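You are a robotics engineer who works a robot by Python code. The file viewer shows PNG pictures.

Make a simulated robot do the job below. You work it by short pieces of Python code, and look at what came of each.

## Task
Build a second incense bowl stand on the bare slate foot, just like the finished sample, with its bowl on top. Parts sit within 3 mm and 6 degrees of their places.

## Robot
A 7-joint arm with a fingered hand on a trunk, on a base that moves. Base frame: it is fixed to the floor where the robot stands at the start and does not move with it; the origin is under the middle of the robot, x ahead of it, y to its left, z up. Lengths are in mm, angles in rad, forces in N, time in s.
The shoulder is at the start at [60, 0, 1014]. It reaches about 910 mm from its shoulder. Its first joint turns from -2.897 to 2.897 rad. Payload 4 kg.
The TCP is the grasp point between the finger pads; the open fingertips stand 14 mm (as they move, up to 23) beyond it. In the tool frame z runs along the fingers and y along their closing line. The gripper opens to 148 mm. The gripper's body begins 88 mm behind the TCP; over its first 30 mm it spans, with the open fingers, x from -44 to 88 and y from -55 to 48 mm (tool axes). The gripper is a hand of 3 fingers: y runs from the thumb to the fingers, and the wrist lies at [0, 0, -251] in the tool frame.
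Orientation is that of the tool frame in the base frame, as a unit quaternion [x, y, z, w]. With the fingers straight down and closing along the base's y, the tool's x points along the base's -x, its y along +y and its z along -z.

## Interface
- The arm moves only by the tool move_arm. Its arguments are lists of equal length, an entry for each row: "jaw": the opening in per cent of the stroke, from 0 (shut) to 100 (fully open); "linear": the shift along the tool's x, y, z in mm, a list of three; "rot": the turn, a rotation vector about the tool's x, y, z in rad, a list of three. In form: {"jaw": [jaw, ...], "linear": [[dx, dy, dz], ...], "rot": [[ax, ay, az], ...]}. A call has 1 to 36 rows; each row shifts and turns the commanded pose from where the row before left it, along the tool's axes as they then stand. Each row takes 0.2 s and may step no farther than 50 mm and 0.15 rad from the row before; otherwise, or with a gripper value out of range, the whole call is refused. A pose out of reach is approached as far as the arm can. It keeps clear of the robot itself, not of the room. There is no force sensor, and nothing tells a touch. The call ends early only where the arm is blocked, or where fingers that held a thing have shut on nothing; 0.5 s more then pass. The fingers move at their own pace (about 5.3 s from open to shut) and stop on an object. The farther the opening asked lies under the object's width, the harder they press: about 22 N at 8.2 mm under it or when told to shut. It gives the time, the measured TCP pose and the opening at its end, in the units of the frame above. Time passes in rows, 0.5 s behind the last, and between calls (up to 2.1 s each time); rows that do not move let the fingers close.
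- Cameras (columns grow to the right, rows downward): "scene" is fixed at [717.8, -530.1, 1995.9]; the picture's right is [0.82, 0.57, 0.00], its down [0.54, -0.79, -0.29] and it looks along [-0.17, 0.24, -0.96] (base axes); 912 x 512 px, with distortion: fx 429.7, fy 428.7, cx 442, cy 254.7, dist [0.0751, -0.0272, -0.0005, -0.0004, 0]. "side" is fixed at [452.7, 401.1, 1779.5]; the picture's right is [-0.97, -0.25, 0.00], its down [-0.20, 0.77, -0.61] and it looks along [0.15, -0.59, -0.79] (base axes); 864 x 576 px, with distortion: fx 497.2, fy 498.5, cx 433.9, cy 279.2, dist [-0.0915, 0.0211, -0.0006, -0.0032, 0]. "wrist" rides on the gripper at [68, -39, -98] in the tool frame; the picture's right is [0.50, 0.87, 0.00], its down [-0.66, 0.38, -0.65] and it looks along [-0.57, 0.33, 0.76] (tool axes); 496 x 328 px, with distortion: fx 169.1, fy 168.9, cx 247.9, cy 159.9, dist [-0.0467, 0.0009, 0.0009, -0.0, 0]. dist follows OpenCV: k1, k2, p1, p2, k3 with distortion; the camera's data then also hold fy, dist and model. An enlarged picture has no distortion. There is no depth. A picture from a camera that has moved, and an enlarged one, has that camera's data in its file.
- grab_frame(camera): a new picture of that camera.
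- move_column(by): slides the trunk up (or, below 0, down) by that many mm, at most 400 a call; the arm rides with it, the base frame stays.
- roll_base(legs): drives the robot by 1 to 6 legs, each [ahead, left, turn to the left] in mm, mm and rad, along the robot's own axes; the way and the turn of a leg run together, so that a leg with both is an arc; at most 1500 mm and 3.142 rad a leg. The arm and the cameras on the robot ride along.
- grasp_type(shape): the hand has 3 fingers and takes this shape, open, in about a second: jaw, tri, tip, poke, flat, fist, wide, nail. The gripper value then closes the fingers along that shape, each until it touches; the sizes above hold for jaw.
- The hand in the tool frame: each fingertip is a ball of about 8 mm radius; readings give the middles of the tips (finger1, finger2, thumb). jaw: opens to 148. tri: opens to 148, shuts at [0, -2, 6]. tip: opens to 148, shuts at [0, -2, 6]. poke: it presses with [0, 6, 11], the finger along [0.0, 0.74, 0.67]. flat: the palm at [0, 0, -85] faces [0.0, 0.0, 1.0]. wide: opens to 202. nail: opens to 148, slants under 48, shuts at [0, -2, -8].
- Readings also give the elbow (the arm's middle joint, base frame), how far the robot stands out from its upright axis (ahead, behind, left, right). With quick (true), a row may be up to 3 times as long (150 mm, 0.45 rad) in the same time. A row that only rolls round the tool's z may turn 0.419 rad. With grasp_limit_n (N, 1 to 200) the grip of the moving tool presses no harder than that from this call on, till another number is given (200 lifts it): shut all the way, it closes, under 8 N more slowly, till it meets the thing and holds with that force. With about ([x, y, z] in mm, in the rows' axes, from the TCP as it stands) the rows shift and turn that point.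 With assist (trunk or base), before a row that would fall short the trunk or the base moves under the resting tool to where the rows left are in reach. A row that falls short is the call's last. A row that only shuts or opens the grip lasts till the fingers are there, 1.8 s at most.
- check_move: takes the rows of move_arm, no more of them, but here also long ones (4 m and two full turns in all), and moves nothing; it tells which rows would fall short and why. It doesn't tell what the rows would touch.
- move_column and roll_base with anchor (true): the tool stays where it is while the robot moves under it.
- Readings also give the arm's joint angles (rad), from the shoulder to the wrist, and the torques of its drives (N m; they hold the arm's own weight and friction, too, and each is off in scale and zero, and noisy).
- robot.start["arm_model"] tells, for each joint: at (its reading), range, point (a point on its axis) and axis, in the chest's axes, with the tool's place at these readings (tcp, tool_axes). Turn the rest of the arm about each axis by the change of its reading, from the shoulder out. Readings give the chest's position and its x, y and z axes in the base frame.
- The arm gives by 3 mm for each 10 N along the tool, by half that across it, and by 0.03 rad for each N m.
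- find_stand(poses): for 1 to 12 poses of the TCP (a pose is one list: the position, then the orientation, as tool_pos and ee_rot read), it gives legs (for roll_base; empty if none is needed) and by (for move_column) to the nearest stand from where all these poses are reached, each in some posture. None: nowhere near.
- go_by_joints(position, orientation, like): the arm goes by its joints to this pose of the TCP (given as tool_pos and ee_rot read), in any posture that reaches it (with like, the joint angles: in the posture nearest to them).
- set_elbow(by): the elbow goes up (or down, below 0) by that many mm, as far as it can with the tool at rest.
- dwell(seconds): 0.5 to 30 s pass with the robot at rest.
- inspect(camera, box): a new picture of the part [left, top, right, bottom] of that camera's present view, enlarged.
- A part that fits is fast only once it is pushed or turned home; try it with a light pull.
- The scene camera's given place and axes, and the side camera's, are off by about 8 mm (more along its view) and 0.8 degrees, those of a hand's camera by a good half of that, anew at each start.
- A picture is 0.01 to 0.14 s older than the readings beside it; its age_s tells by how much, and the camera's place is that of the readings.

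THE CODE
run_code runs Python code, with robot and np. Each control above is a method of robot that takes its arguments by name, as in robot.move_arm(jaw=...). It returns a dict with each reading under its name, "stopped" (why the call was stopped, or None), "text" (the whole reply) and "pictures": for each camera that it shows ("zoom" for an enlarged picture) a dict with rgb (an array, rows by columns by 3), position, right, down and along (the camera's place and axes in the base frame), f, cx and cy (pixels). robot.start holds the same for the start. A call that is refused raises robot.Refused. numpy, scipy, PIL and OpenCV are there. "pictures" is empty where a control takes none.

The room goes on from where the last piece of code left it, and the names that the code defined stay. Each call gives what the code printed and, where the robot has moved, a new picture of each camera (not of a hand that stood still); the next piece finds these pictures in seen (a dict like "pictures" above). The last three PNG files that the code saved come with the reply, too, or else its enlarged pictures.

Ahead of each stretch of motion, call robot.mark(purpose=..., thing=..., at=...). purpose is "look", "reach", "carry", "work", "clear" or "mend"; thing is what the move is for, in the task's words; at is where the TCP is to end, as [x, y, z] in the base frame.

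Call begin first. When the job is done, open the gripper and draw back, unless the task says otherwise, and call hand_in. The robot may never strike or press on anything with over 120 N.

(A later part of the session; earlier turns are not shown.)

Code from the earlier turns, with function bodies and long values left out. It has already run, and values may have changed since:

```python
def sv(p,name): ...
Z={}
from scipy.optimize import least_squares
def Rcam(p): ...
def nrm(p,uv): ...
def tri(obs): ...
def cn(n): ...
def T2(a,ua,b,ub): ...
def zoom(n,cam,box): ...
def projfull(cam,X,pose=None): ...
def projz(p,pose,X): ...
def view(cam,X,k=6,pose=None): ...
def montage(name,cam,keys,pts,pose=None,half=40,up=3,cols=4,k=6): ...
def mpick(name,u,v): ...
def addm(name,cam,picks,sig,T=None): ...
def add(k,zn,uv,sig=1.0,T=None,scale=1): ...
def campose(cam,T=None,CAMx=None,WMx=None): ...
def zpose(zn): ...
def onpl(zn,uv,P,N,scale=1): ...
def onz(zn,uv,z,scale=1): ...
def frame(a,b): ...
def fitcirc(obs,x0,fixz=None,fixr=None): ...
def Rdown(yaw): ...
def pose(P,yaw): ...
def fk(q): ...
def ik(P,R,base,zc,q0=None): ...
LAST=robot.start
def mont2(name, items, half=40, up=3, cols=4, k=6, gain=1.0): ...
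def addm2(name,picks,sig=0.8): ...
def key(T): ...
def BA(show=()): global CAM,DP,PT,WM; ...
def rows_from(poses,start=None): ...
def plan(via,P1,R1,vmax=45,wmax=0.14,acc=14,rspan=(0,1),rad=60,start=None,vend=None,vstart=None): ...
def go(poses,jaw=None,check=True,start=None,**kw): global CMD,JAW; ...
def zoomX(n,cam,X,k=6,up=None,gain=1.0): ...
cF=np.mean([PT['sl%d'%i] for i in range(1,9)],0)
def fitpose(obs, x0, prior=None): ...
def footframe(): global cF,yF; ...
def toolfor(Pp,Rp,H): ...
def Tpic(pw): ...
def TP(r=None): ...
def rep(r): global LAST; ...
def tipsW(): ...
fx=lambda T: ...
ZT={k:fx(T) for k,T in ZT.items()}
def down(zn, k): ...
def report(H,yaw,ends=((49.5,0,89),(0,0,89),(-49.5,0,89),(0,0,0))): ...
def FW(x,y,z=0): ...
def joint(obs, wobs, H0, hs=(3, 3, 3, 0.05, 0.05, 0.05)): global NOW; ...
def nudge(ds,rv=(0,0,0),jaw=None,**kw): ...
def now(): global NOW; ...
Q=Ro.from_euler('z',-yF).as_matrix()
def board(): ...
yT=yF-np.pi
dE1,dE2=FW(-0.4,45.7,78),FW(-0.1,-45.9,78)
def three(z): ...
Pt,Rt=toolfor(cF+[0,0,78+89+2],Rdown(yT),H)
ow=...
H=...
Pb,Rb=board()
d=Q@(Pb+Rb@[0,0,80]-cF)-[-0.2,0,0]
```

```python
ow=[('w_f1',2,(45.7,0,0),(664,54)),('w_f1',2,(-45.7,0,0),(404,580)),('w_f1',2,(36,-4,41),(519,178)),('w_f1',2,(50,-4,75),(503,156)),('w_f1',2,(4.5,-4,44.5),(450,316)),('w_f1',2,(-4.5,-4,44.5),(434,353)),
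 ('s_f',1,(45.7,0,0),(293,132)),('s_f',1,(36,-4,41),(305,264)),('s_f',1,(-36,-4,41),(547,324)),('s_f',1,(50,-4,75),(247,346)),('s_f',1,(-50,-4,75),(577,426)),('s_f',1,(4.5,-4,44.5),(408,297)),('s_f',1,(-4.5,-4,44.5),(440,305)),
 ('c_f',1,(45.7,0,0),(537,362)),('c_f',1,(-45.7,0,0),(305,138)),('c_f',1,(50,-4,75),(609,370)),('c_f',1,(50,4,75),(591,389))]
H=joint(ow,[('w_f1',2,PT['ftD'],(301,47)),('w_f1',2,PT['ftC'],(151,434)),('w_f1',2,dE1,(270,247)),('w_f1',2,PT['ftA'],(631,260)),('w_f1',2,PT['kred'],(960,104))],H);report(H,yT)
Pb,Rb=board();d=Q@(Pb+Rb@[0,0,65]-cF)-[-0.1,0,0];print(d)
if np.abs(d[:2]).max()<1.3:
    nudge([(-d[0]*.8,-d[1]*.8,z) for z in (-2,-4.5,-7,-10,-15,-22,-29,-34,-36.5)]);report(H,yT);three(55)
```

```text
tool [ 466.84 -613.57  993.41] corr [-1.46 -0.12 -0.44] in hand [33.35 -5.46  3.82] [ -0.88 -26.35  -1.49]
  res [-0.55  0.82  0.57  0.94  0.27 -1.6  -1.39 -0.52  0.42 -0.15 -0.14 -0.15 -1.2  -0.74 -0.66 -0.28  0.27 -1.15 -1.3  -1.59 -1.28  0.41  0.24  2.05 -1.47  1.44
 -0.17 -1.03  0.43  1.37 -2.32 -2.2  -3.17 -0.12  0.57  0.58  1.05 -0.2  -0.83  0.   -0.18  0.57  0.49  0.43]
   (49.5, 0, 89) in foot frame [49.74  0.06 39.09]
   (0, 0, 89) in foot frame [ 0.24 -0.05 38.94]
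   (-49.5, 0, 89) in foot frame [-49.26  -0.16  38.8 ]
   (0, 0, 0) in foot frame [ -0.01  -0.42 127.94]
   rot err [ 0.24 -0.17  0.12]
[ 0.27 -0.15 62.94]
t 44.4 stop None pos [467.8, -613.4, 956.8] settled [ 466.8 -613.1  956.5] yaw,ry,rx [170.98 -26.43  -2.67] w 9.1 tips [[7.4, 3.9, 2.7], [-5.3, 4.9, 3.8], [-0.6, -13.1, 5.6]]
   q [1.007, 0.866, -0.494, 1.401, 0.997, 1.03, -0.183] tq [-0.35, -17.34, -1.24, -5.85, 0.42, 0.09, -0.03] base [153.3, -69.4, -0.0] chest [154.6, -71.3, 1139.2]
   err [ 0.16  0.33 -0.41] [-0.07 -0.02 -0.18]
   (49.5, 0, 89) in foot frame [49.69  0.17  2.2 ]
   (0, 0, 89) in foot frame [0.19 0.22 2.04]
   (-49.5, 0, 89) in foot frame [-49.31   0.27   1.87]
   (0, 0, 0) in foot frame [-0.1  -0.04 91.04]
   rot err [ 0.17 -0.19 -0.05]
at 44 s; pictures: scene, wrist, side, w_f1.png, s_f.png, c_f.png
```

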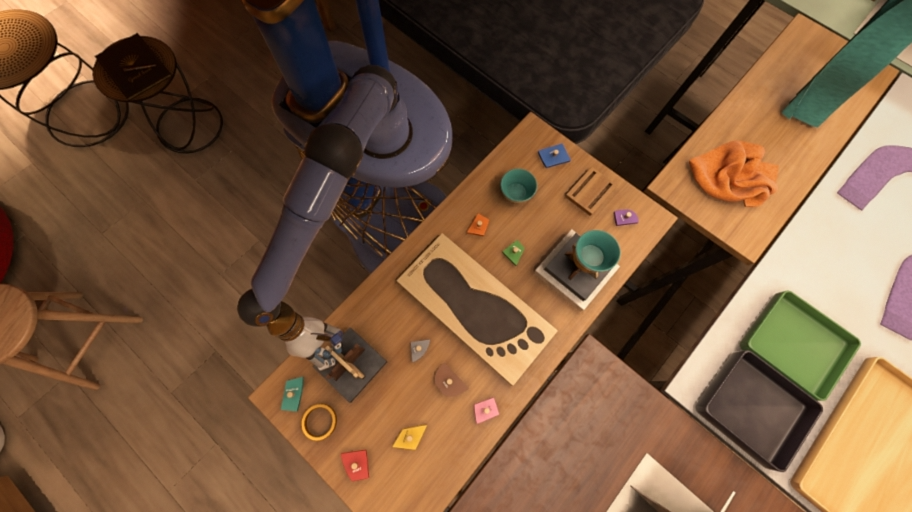

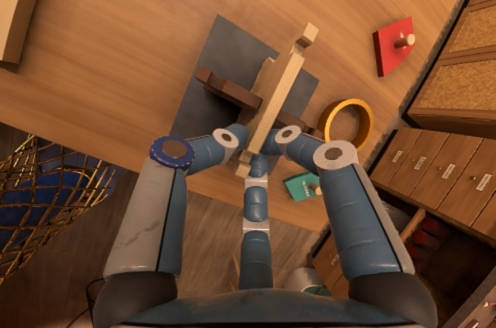

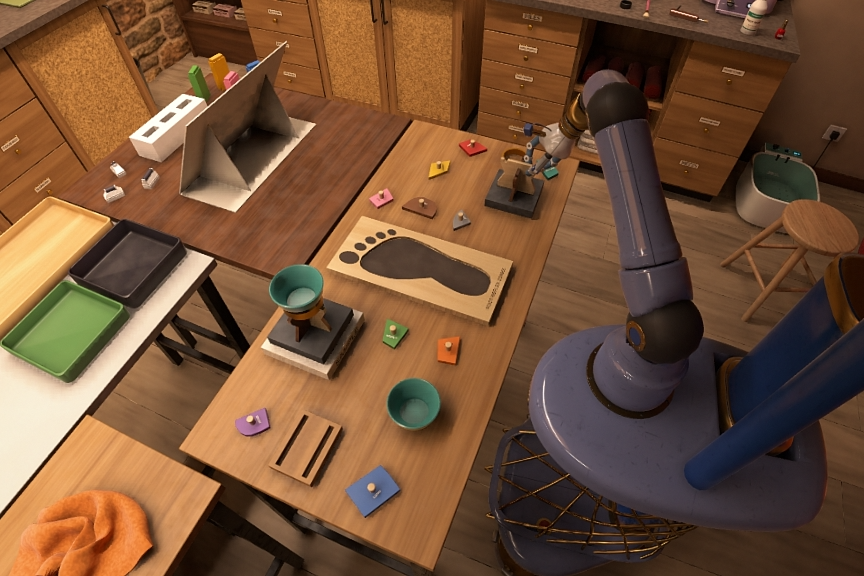

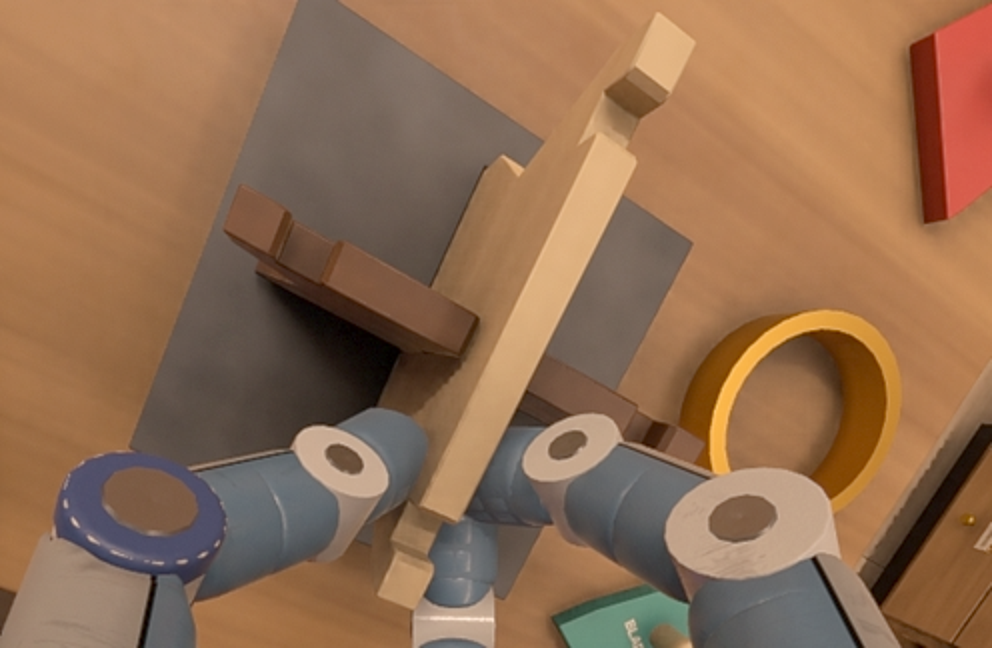

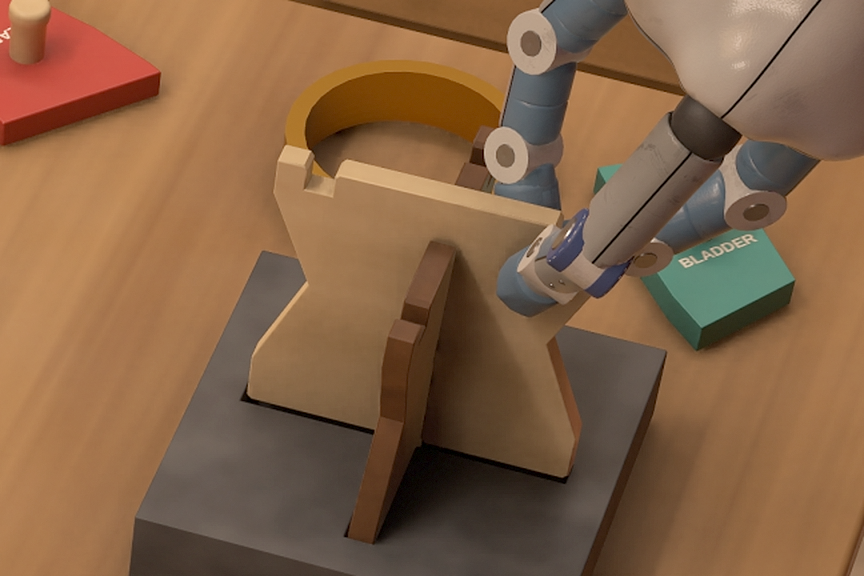

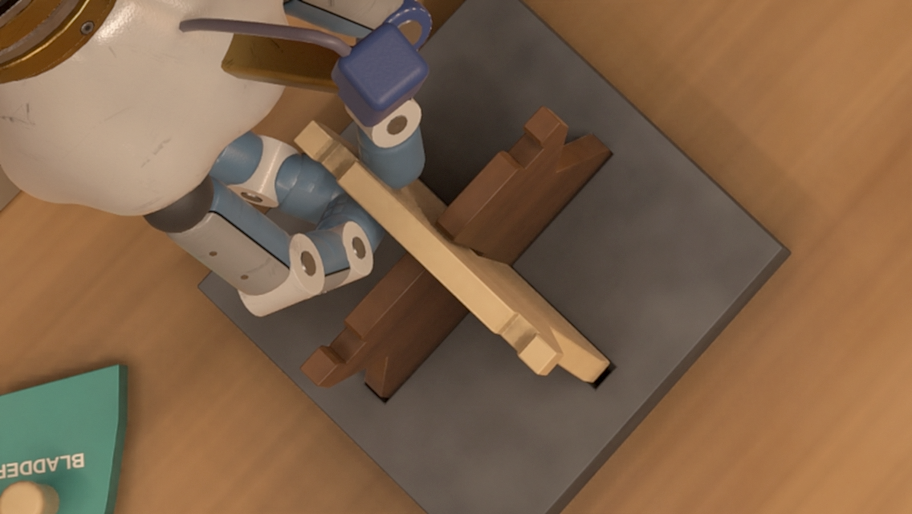

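```python
robot.mark(purpose='work',thing='light board',at=[float(v) for v in NOW[0]+[0,0,-13]])
nudge([(0,0,z) for z in (-2,-4.5,-8,-11.5,-14.5,-17)]);report(H,yT);three(50)
```

```text
t 45.8 stop None pos [466.7, -614.2, 943.6] settled [ 465.7 -613.9  943.3] yaw,ry,rx [171.19 -26.62  -2.62] w 9.2 tips [[7.4, 3.9, 2.7], [-5.3, 4.9, 3.8], [-0.6, -13.1, 5.6]]
   q [1.016, 0.89, -0.48, 1.401, 1.012, 1.009, -0.204] tq [0.37, -12.64, -0.58, -4.02, -0.27, -0.21, -0.07] base [153.3, -69.4, -0.0] chest [154.3, -70.8, 1139.3]
   err [-1.1 -0.8  3.8] [-0.05 -0.18  0.2 ]
   (49.5, 0, 89) in foot frame [ 48.93  -0.5  -10.74]
   (0, 0, 89) in foot frame [ -0.57  -0.63 -11.06]
   (-49.5, 0, 89) in foot frame [-50.07  -0.76 -11.38]
   (0, 0, 0) in foot frame [-1.15 -0.85 77.94]
   rot err [ 0.14 -0.37  0.15]
at 46 s; pictures: scene, wrist, side, w_f1.png, s_f.png, c_f.png
```

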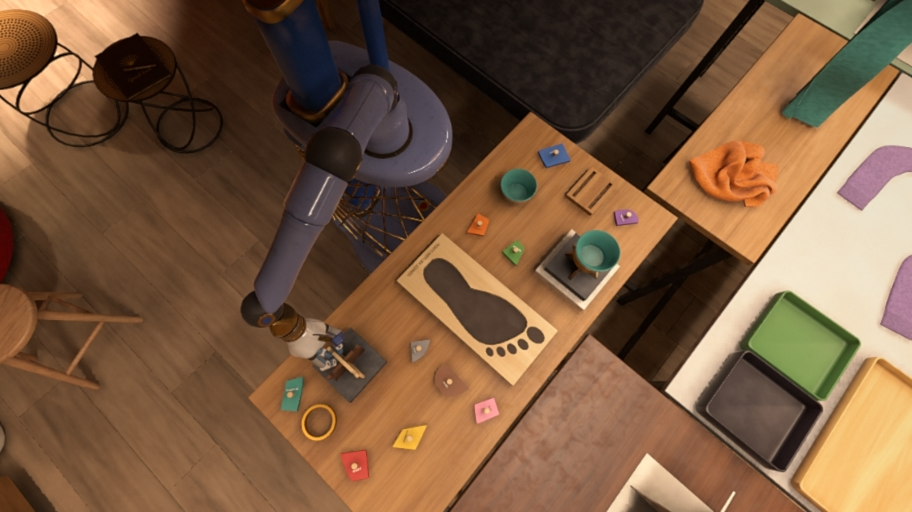

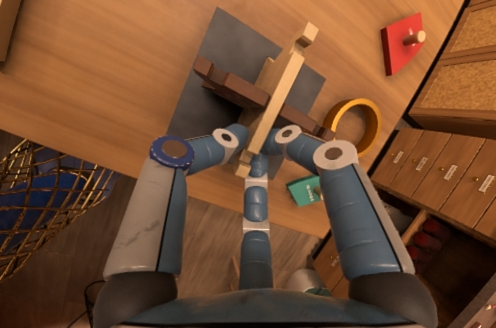

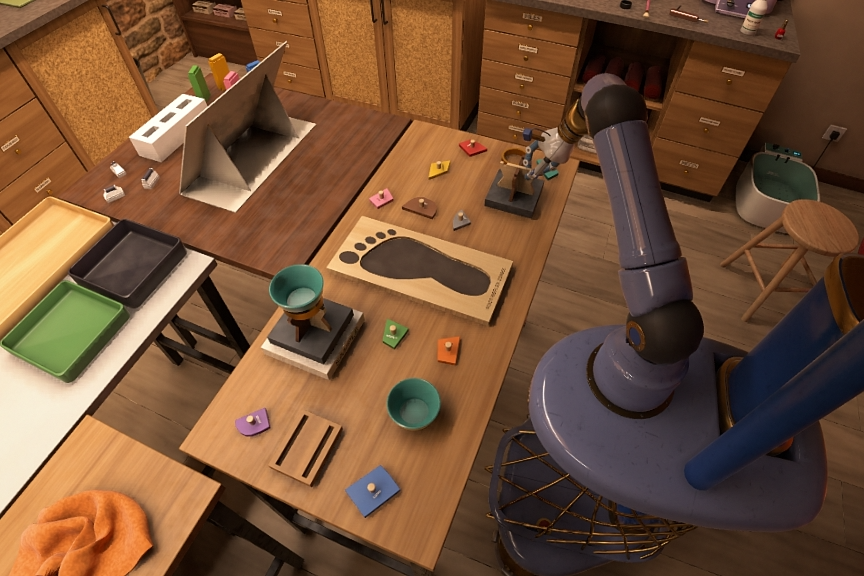

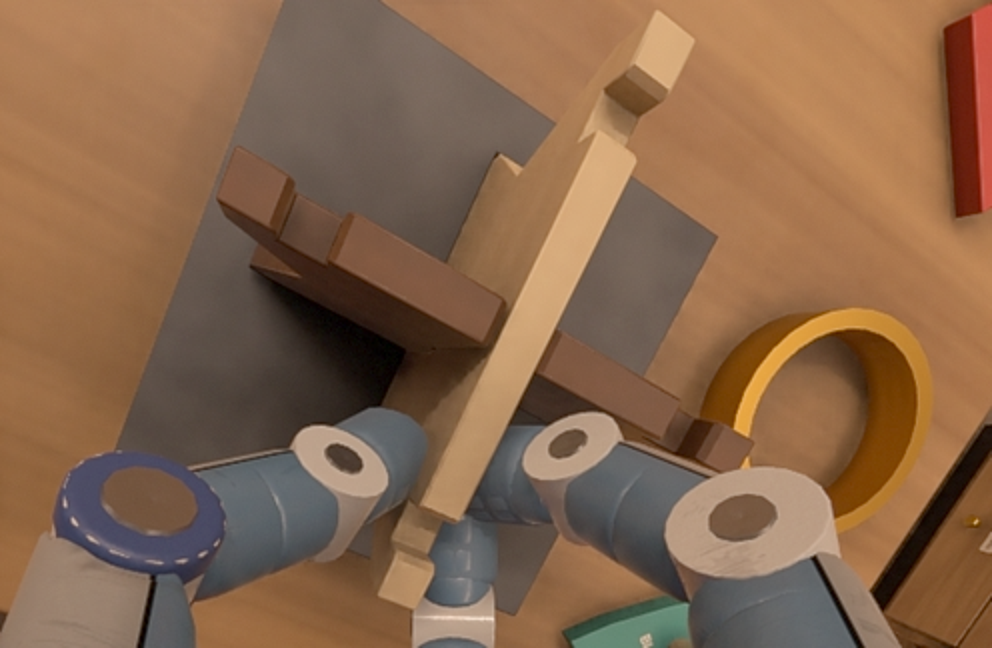

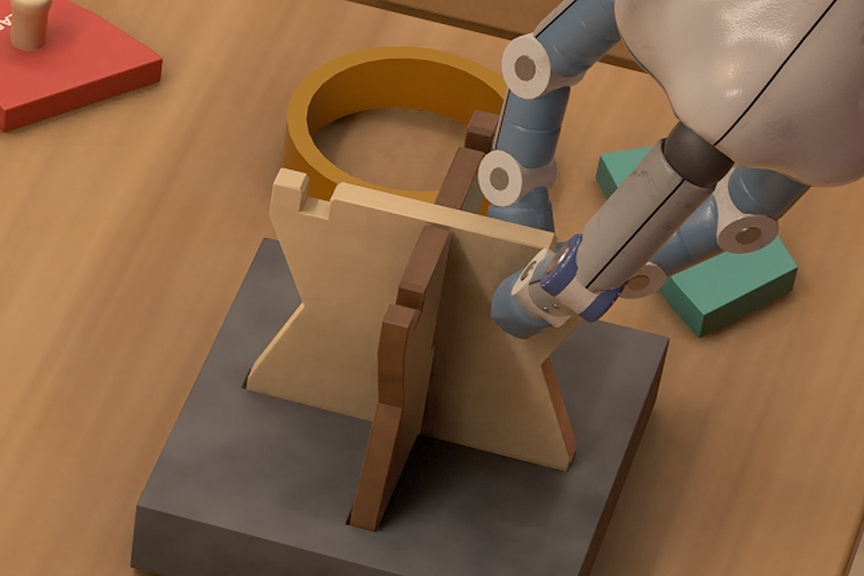

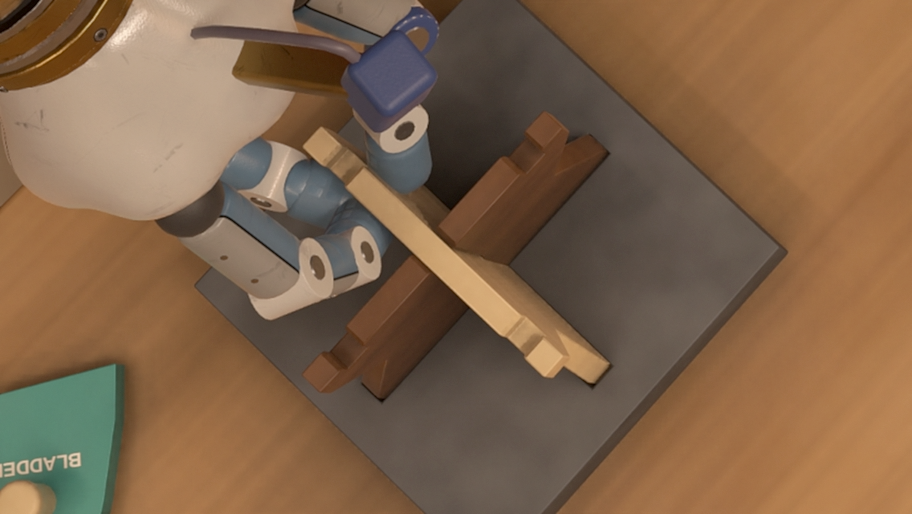

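```python
joint([],[('w_f1',2,dE1,(255,187)),('w_f1',2,PT['ftA'],(718,237)),('w_f1',2,PT['ftB'],(513,615))],H);ZT['w_f1']=NOW
ringO=fitcirc([('c_ring',1,[(271,272),(465,70),(627,245),(432,450)]),('s_ring',1,[(240,255),(420,147),(636,288),(452,399)]),('w_f1',2,[(858,307),(933,392),(734,425)])],[510,-760,874,40]);print(ringO)
ringI=fitcirc([('c_ring',1,[(300,270),(463,100),(599,245),(435,419)]),('s_ring',1,[(271,258),(425,166),(605,285),(450,380)]),('w_f1',2,[(852,329),(918,400)])],[510,-760,874,35]);print(ringI)
cR=ringO[0][:3].copy()
s=least_squares(lambda z:np.linalg.norm(onz('s_ring',(445,478),z[0])[:2]-cR[:2])-40,[850.]);print('ring bottom',s.x)
print('table',onpl('s_foot2',(110,432),PT['ftC'],FW(0,1)-cF),onpl('s_foot2',(600,564),PT['ftC'],FW(0,1)-cF))
robot.mark(purpose='clear',thing='light board',at=[float(v) for v in NOW[0]+[-10,1,50]])
nudge([(0,0,3.2),(0,0,3.2)],jaw=[0,15])
three(50)
```

```text
tool [ 466.06 -613.53  943.22] corr [-0.14  0.52 -0.23] in hand [33.35 -5.46  3.82] [ -0.88 -26.35  -1.49]
  res [ 0.11 -0.13 -0.91 -0.31  0.19  0.58]
(array([ 519.98, -760.76,  869.46,   40.05]), 0.28)
(array([ 519.9 , -760.86,  869.26,   33.77]), 0.26)
ring bottom [849.26]
table [ 570.42 -555.55  851.38] [ 441.79 -540.24  850.92]
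t 47.3 stop None pos [466.6, -614.3, 943.2] settled [ 465.6 -614.   942.9] yaw,ry,rx [171.21 -26.4   -2.47] w 22.2 tips [[16.2, 8.4, 6.1], [-15.8, 10.2, 4.5], [0.1, -19.9, 6.4]]
   q [1.016, 0.89, -0.48, 1.401, 1.009, 1.011, -0.201] tq [-0.11, -17.41, -1.23, -5.97, 0.36, 0.15, 0.0] base [153.3, -69.4, -0.0] chest [154.6, -71.2, 1139.2]
   err [-0.46 -0.47 -3.52] [ 0.13  0.2  -0.01]
at 47 s; pictures: scene, wrist, side, w_f1.png, s_f.png, c_f.png
```

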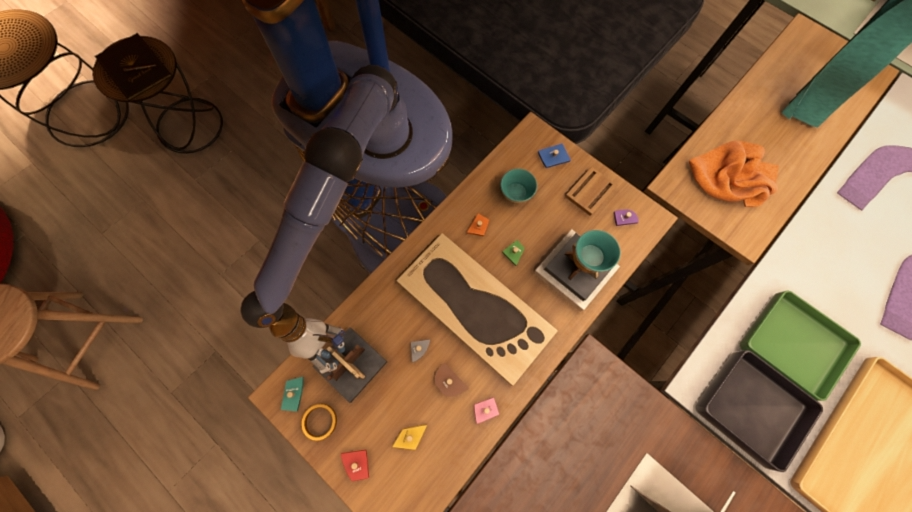

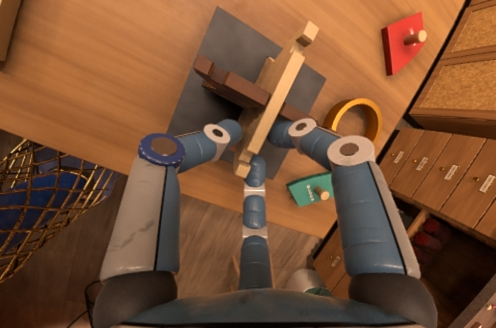

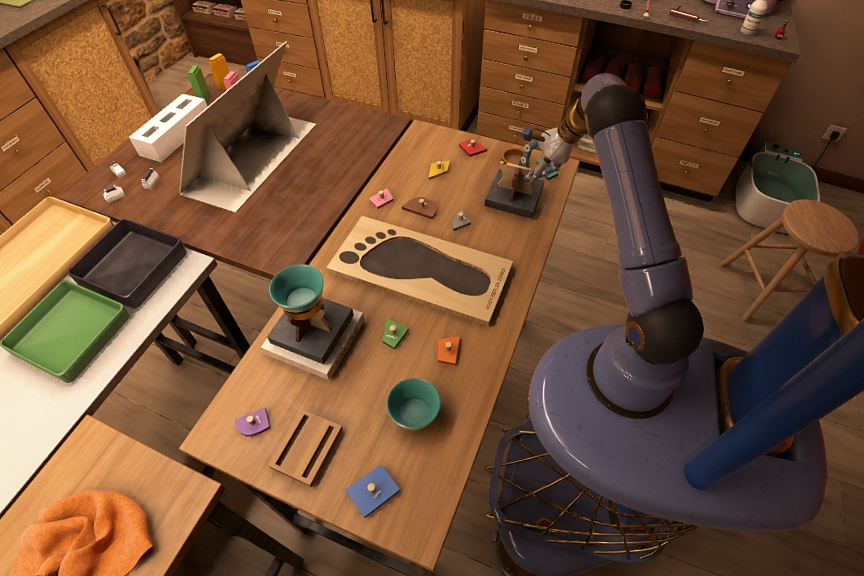

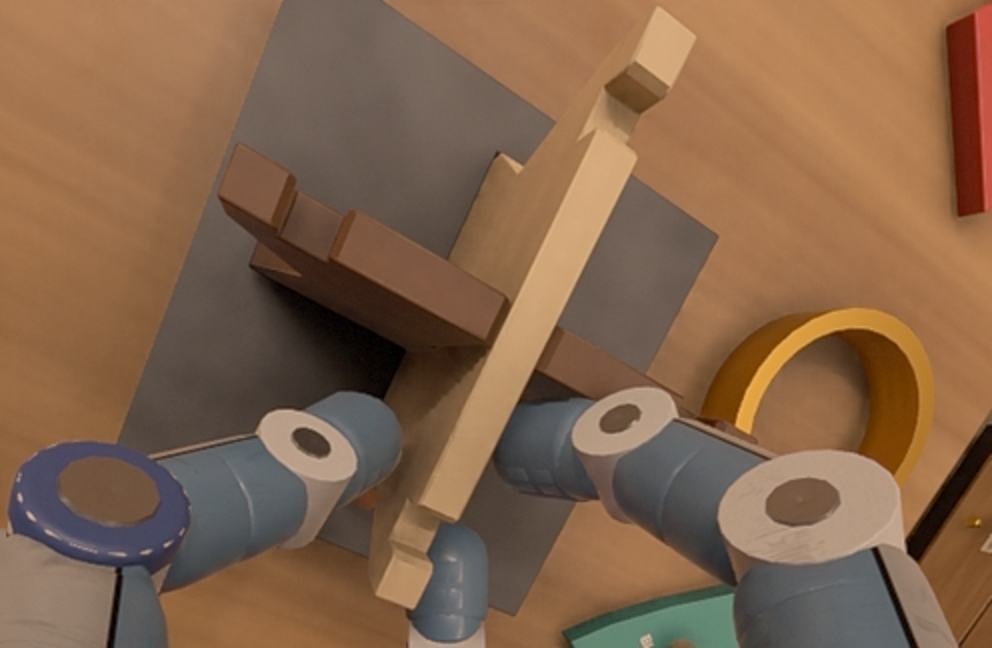

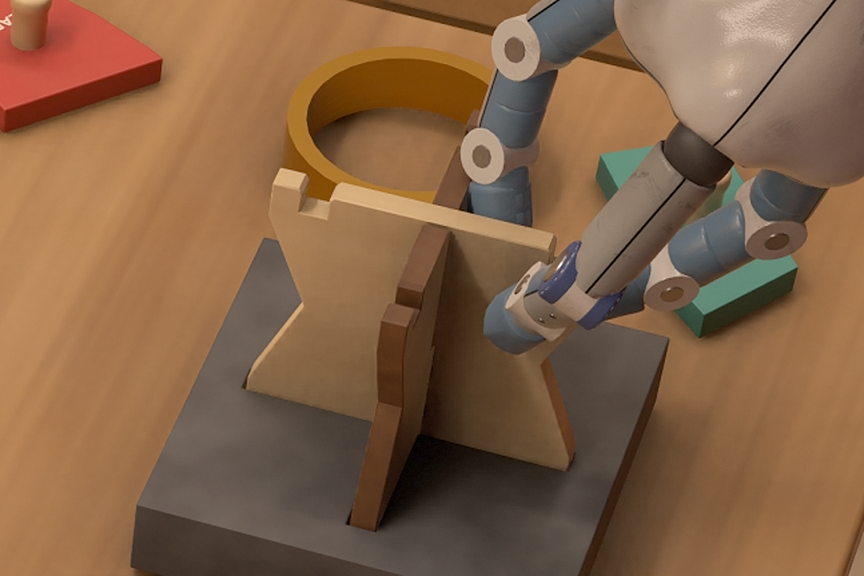

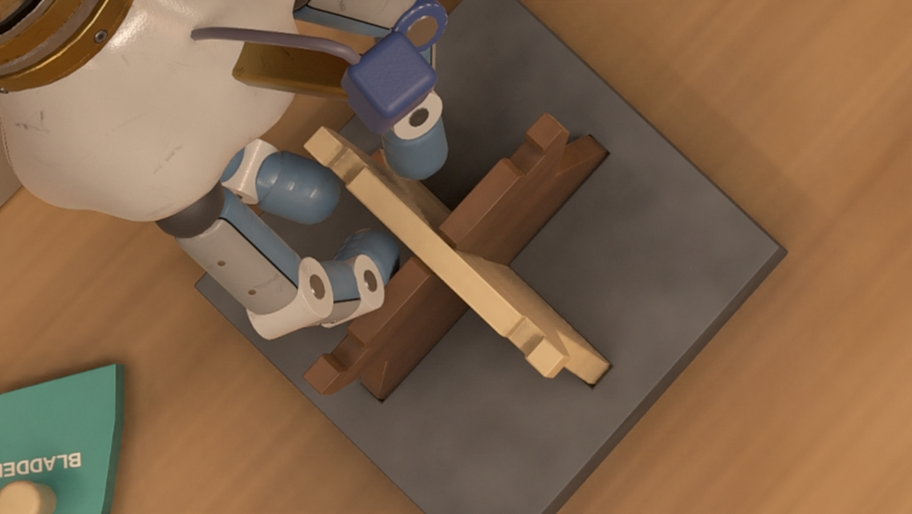

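```python
nudge([(-3,0,5),(-6,0,15),(-8,0,30),(-8,0,48),(-8,0,60)],jaw=[15,15,15,40,68])
yR=yF-np.radians(135)
robot.mark(purpose='reach',thing='ring',at=[float(cR[0]),float(cR[1]),869.5])
if LAST['stopped'] is None and NOW[0][2]>995:
    rep(robot.roll_base(legs=[[-24,-175,0]]))
    ps=plan([[cR[0]-4,cR[1]-3,965]],[cR[0],cR[1],910],Rdown(yR),rad=50,rspan=(0,0.8))
    c=robot.check_move(jaw=[68.]*len(ps),linear=rows_from(ps)[0],rot=rows_from(ps)[1]);print(len(ps),c['text'])
    for P,R in ps:
        pts=[P+R@np.array(t) for t in [(50,29,6),(-50,29,6),(0,-58,6),(0,-72,-40),(62,36,-40),(68,-39,-98)]]
        print(P,[round(float(np.hypot(max(np.linalg.norm(X[:2]-cF[:2])-50,0),max(X[2]-955,0)))) for X in pts])
    zoomX('s_g','side',cF+[0,0,50],11,gain=1.4);zoomX('c_g','scene',cF+[0,0,60],10,gain=1.3)
```

```text
t 48.9 stop None pos [459.2, -613.1, 1002.3] settled [ 458.2 -612.8 1002. ] yaw,ry,rx [171.21 -26.35  -2.52] w 81.0 tips [[41.3, 24.2, 6.0], [-42.4, 23.5, 6.0], [0.0, -49.2, 5.6]]
   q [0.991, 0.799, -0.546, 1.386, 0.96, 1.11, -0.138] tq [0.17, -16.06, -1.22, -6.39, 0.38, 0.13, 0.0] base [153.3, -69.4, -0.0] chest [155.0, -72.6, 1137.8]
   err [ 0.54  0.25 -0.9 ] [-0.05  0.05 -0.  ]
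t 51.2 stop None pos [432.1, -790.8, 1001.4] settled [ 431.1 -790.5 1001.1] yaw,ry,rx [170.95 -26.43  -2.6 ] w 98.5 tips [[50.4, 29.9, 6.2], [-50.1, 29.1, 6.2], [0.0, -58.3, 6.4]]
   q [0.99, 0.798, -0.546, 1.389, 0.958, 1.11, -0.138] tq [-0.13, -16.81, -1.36, -5.99, 0.38, 0.09, 0.0] base [132.6, -250.3, -0.002] chest [129.2, -249.3, 1137.8]
9 every row is in reach
fingertips at the last pose, as now bent (base frame): [[579.0, -753.0, 904.0], [500.0, -814.0, 904.0], [486.0, -715.0, 904.0]]
[ 443.04 -786.74  996.02] [165, 176, 85, 106, 193, 182]
[ 457.86 -782.07  989.72] [153, 169, 75, 96, 178, 168]
[ 472.67 -777.4   983.42] [141, 164, 67, 87, 165, 155]
[ 487.18 -772.81  976.41] [131, 159, 60, 78, 153, 142]
[ 500.62 -768.47  967.4 ] [123, 155, 55, 69, 142, 128]
[ 511.68 -764.74  955.46] [117, 153, 54, 60, 131, 112]
[ 517.68 -762.44  940.14] [112, 154, 55, 53, 120, 93]
[ 519.   -761.5   923.45] [111, 153, 55, 46, 117, 78]
[ 519.98 -760.76  910.  ] [111, 152, 54, 45, 116, 67]
at 51 s; pictures: scene, wrist, side, s_g.png, c_g.png
```

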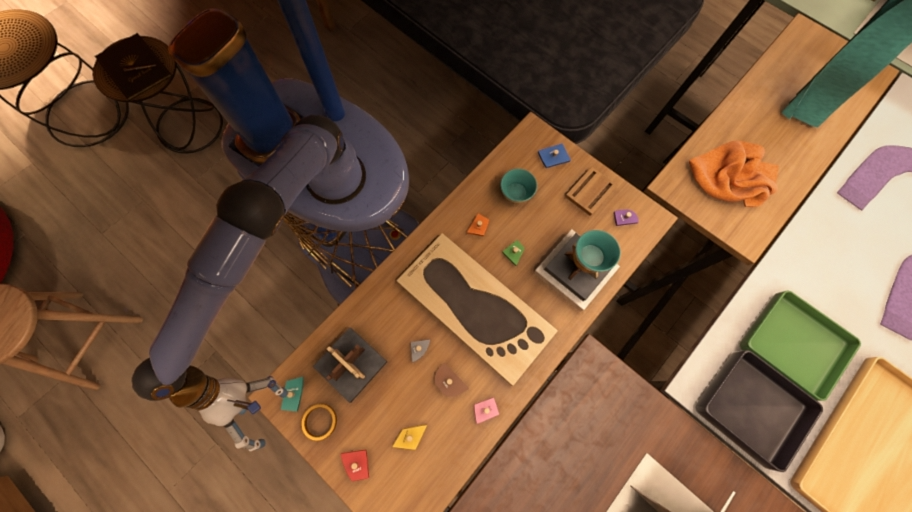

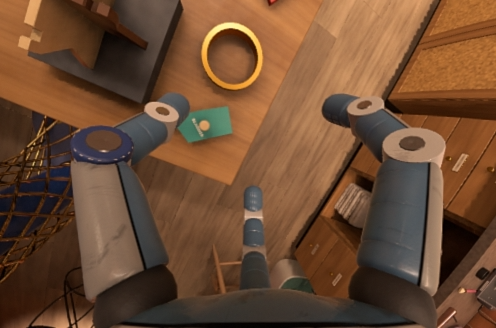

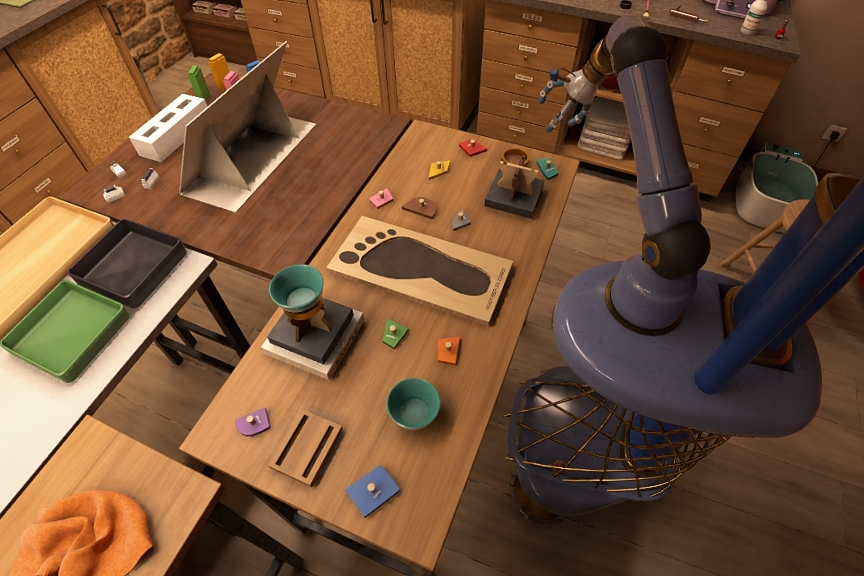

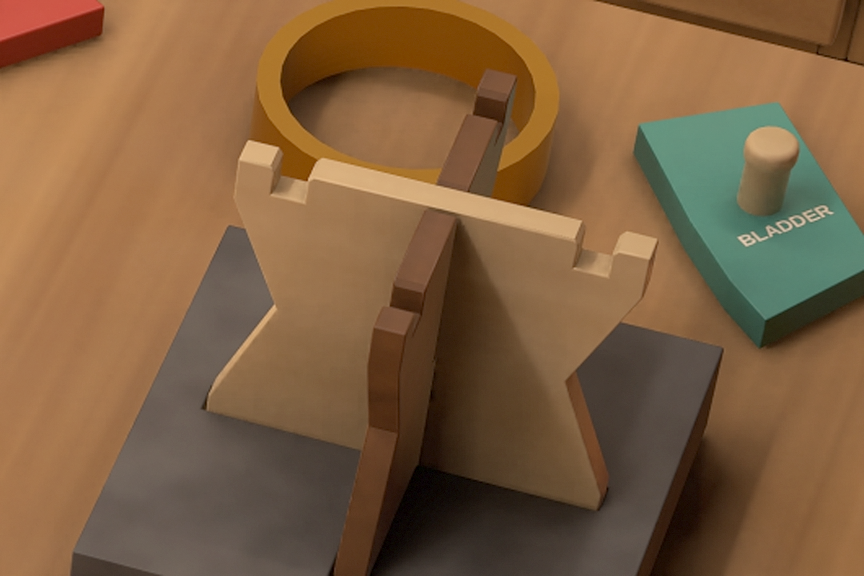

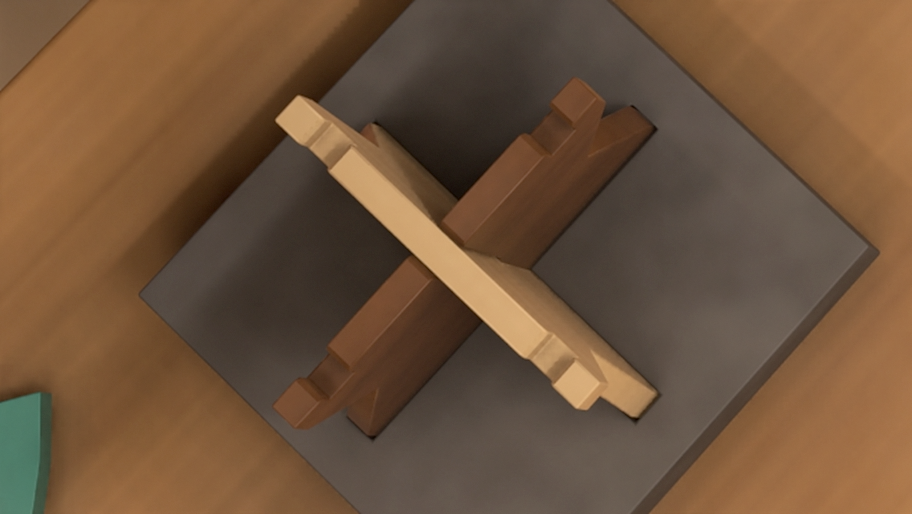

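```python
EAR={}
for k,s,c in [('px',(261,155),(578,385)),('mx',(636,246),(302,120)),('py',(396,320),(574,102)),('my',(497,83),(300,403))]:
    X,e=T2('s_g',s,'c_g',c);EAR[k]=X;print(k,Q@(X-cF),e[0])
cX=np.mean(list(EAR.values()),0);print(Q@(cX-cF))
zoomX('w_g','wrist',(cR+PT['ftB'])/2,2.5,gain=1.3)
for k in ['ftA','ftB','kteal']: print(k,2*projz(Z['w_g'],zpose('w_g'),PT[k])+.5)
```

```text
px [45.22  0.1  77.58] 0.3590363889080753
mx [-46.12   0.21  77.8 ] 0.23824288100408864
py [-0.82 45.58 77.87] 0.31987767954227303
my [ -0.25 -45.2   78.22] 0.3155914002412881
[-0.49  0.17 77.87]
ftA [472.47 -49.87]
ftB [306.92 458.14]
kteal [600.1  563.37]
at 51 s; pictures: w_g.png
```

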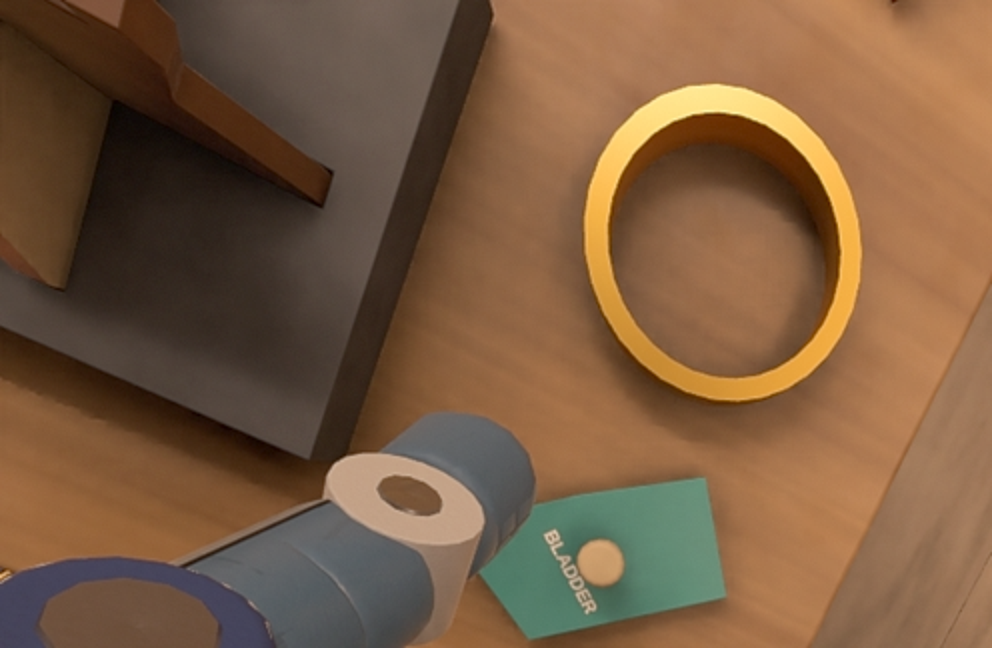

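```python
print(fitcirc([('w_g',2,[(584,235),(715,83),(862,250),(730,401)])],[510,-760,874,40],fixr=40))
print('inner bottom',least_squares(lambda z:np.linalg.norm(onz('w_g',(712,141),z[0],2)[:2]-cR[:2])-33.8,[850.]).x)
go(ps,jaw=68,check=False)
zoomX('w_g','wrist',cR,2.2,gain=1.2)
```

```text
(array([ 519.62, -760.99,  870.49,   40.  ]), 0.01)
inner bottom [849.79]
t 53.4 stop None pos [522.8, -761.5, 910.0] settled [ 521.8 -761.2  909.7] yaw,ry,rx [-142.08    0.07    0.16] w 98.5 tips [[50.4, 29.9, 6.2], [-50.1, 29.1, 6.2], [0.0, -58.3, 6.4]]
   q [0.74, 1.094, -0.55, 1.023, 0.534, 1.154, -0.346] tq [-0.23, -19.2, -1.82, -5.72, 0.02, -0.04, -0.06] base [132.7, -250.0, -0.002] chest [129.4, -248.9, 1137.8]
   err [ 1.82 -0.44 -0.3 ] [ 0.16  0.07 -0.29]
at 53 s; pictures: scene, wrist, side, w_g.png
```

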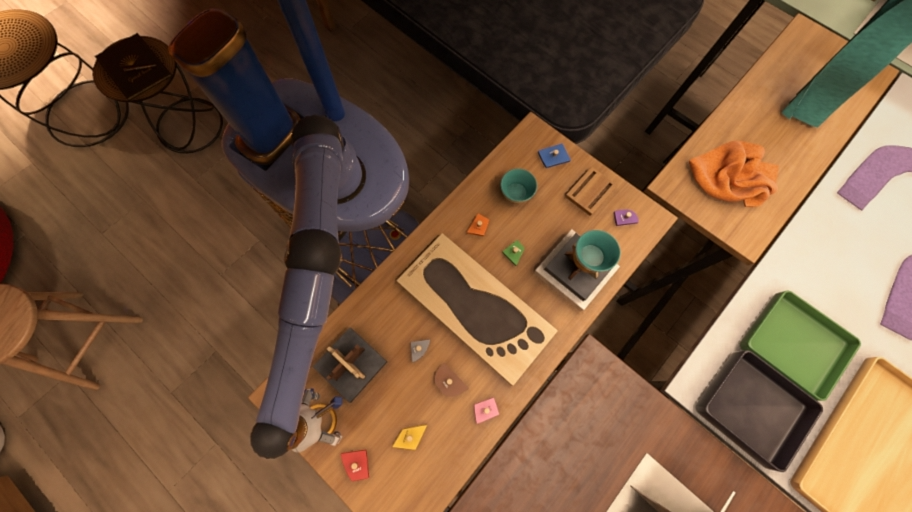

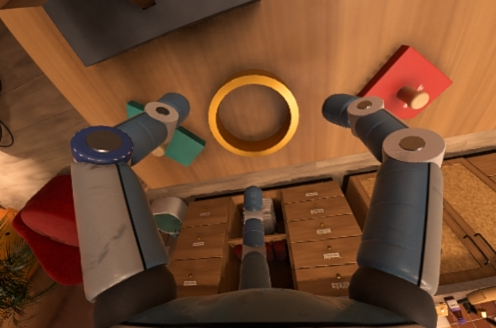

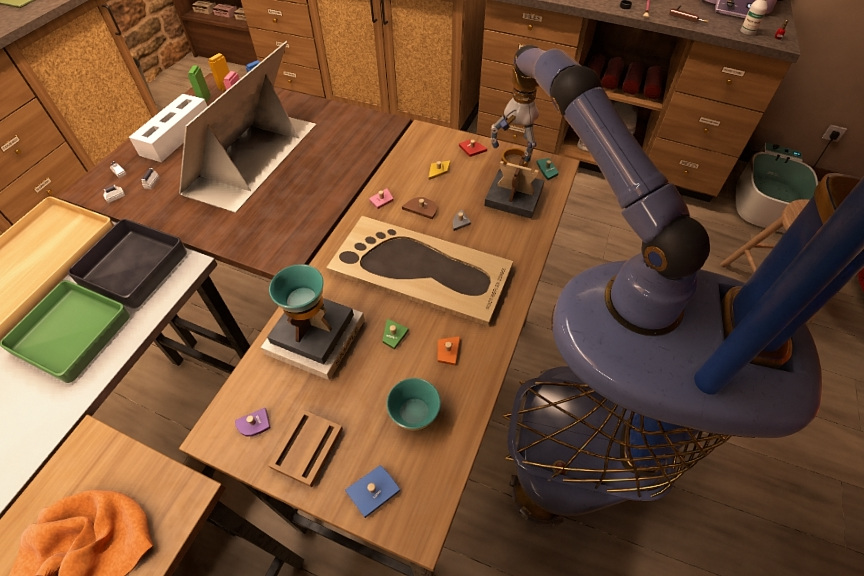

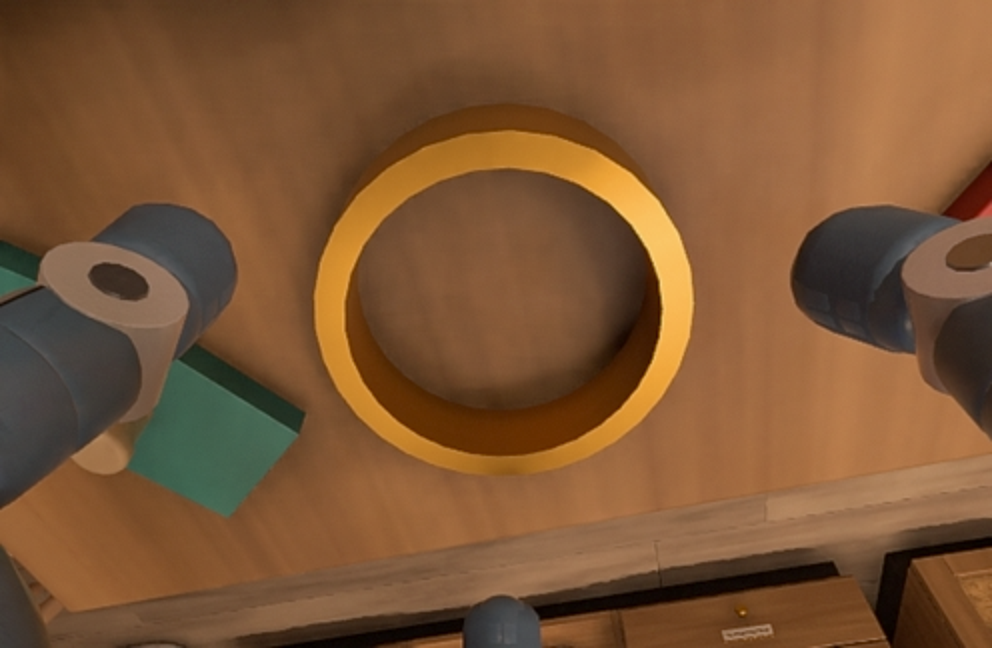

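```python
x,e=fitcirc([('w_g',2,[(314,305),(505,129),(694,302),(505,476)])],[510,-760,874,40],fixr=40);print(x,e)
print('inner bottom',least_squares(lambda z:np.linalg.norm(onz('w_g',(505,409),z[0],2)[:2]-x[:2])-33.8,[850.]).x, 'inner r',fitcirc([('w_g',2,[(345,310),(505,168),(663,308),(505,456)])],[510,-760,874,40],fixz=x[2]))
gR=np.array([x[0],x[1],x[2]-1.5])
if np.linalg.norm(x[:3]-cR)<4:
    go(plan([gR+[0,0,22]],gR,Rdown(yR),acc=9),jaw=66,check=False)
    P,R=NOW
    if np.linalg.norm(P-gR)<3.2:
        go([(P,R)],jaw=0,check=False,grasp_limit_n=14)
    zoomX('w_g','wrist',NOW[0]+[0,0,-5],2.0,gain=1.2);zoomX('s_g','side',NOW[0]+[0,0,20],9,gain=1.3)
```

```text
[ 521.8  -760.75  870.01   40.  ] 0.0
inner bottom [849.56] inner r (array([ 521.84, -760.83, -392.08,   33.59]), 0.06)
t 54.6 stop None pos [521.2, -760.1, 869.9] settled [ 520.2 -759.8  869.6] yaw,ry,rx [-141.49   -0.22   -0.24] w 98.6 tips [[49.4, 27.5, 5.6], [-49.0, 28.6, 5.4], [0.1, -57.4, 6.1]]
   q [0.745, 1.143, -0.524, 1.052, 0.548, 1.065, -0.367] tq [-0.38, -19.54, -1.86, -5.53, -0.07, -0.03, -0.04] base [132.7, -249.9, -0.002] chest [129.5, -248.9, 1137.8]
   err [-1.6   0.95  1.09] [-0.24 -0.22  0.3 ]
t 56.6 stop None pos [521.9, -760.6, 869.5] settled [ 520.9 -760.3  869.2] yaw,ry,rx [-141.49   -0.22   -0.28] w 73.5 tips [[38.7, 22.2, 5.9], [-39.7, 22.4, 6.3], [0.5, -43.8, 5.5]]
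   q [0.745, 1.145, -0.524, 1.052, 0.548, 1.065, -0.367] tq [0.02, -20.01, -2.0, -5.76, -0.07, 0.02, -0.02] base [132.7, -249.9, -0.002] chest [129.5, -248.9, 1137.8]
   err [ 0.7 -0.5 -0.4] [-0.04  0.   -0.01]
at 57 s; pictures: scene, wrist, side, w_g.png, s_g.png
```

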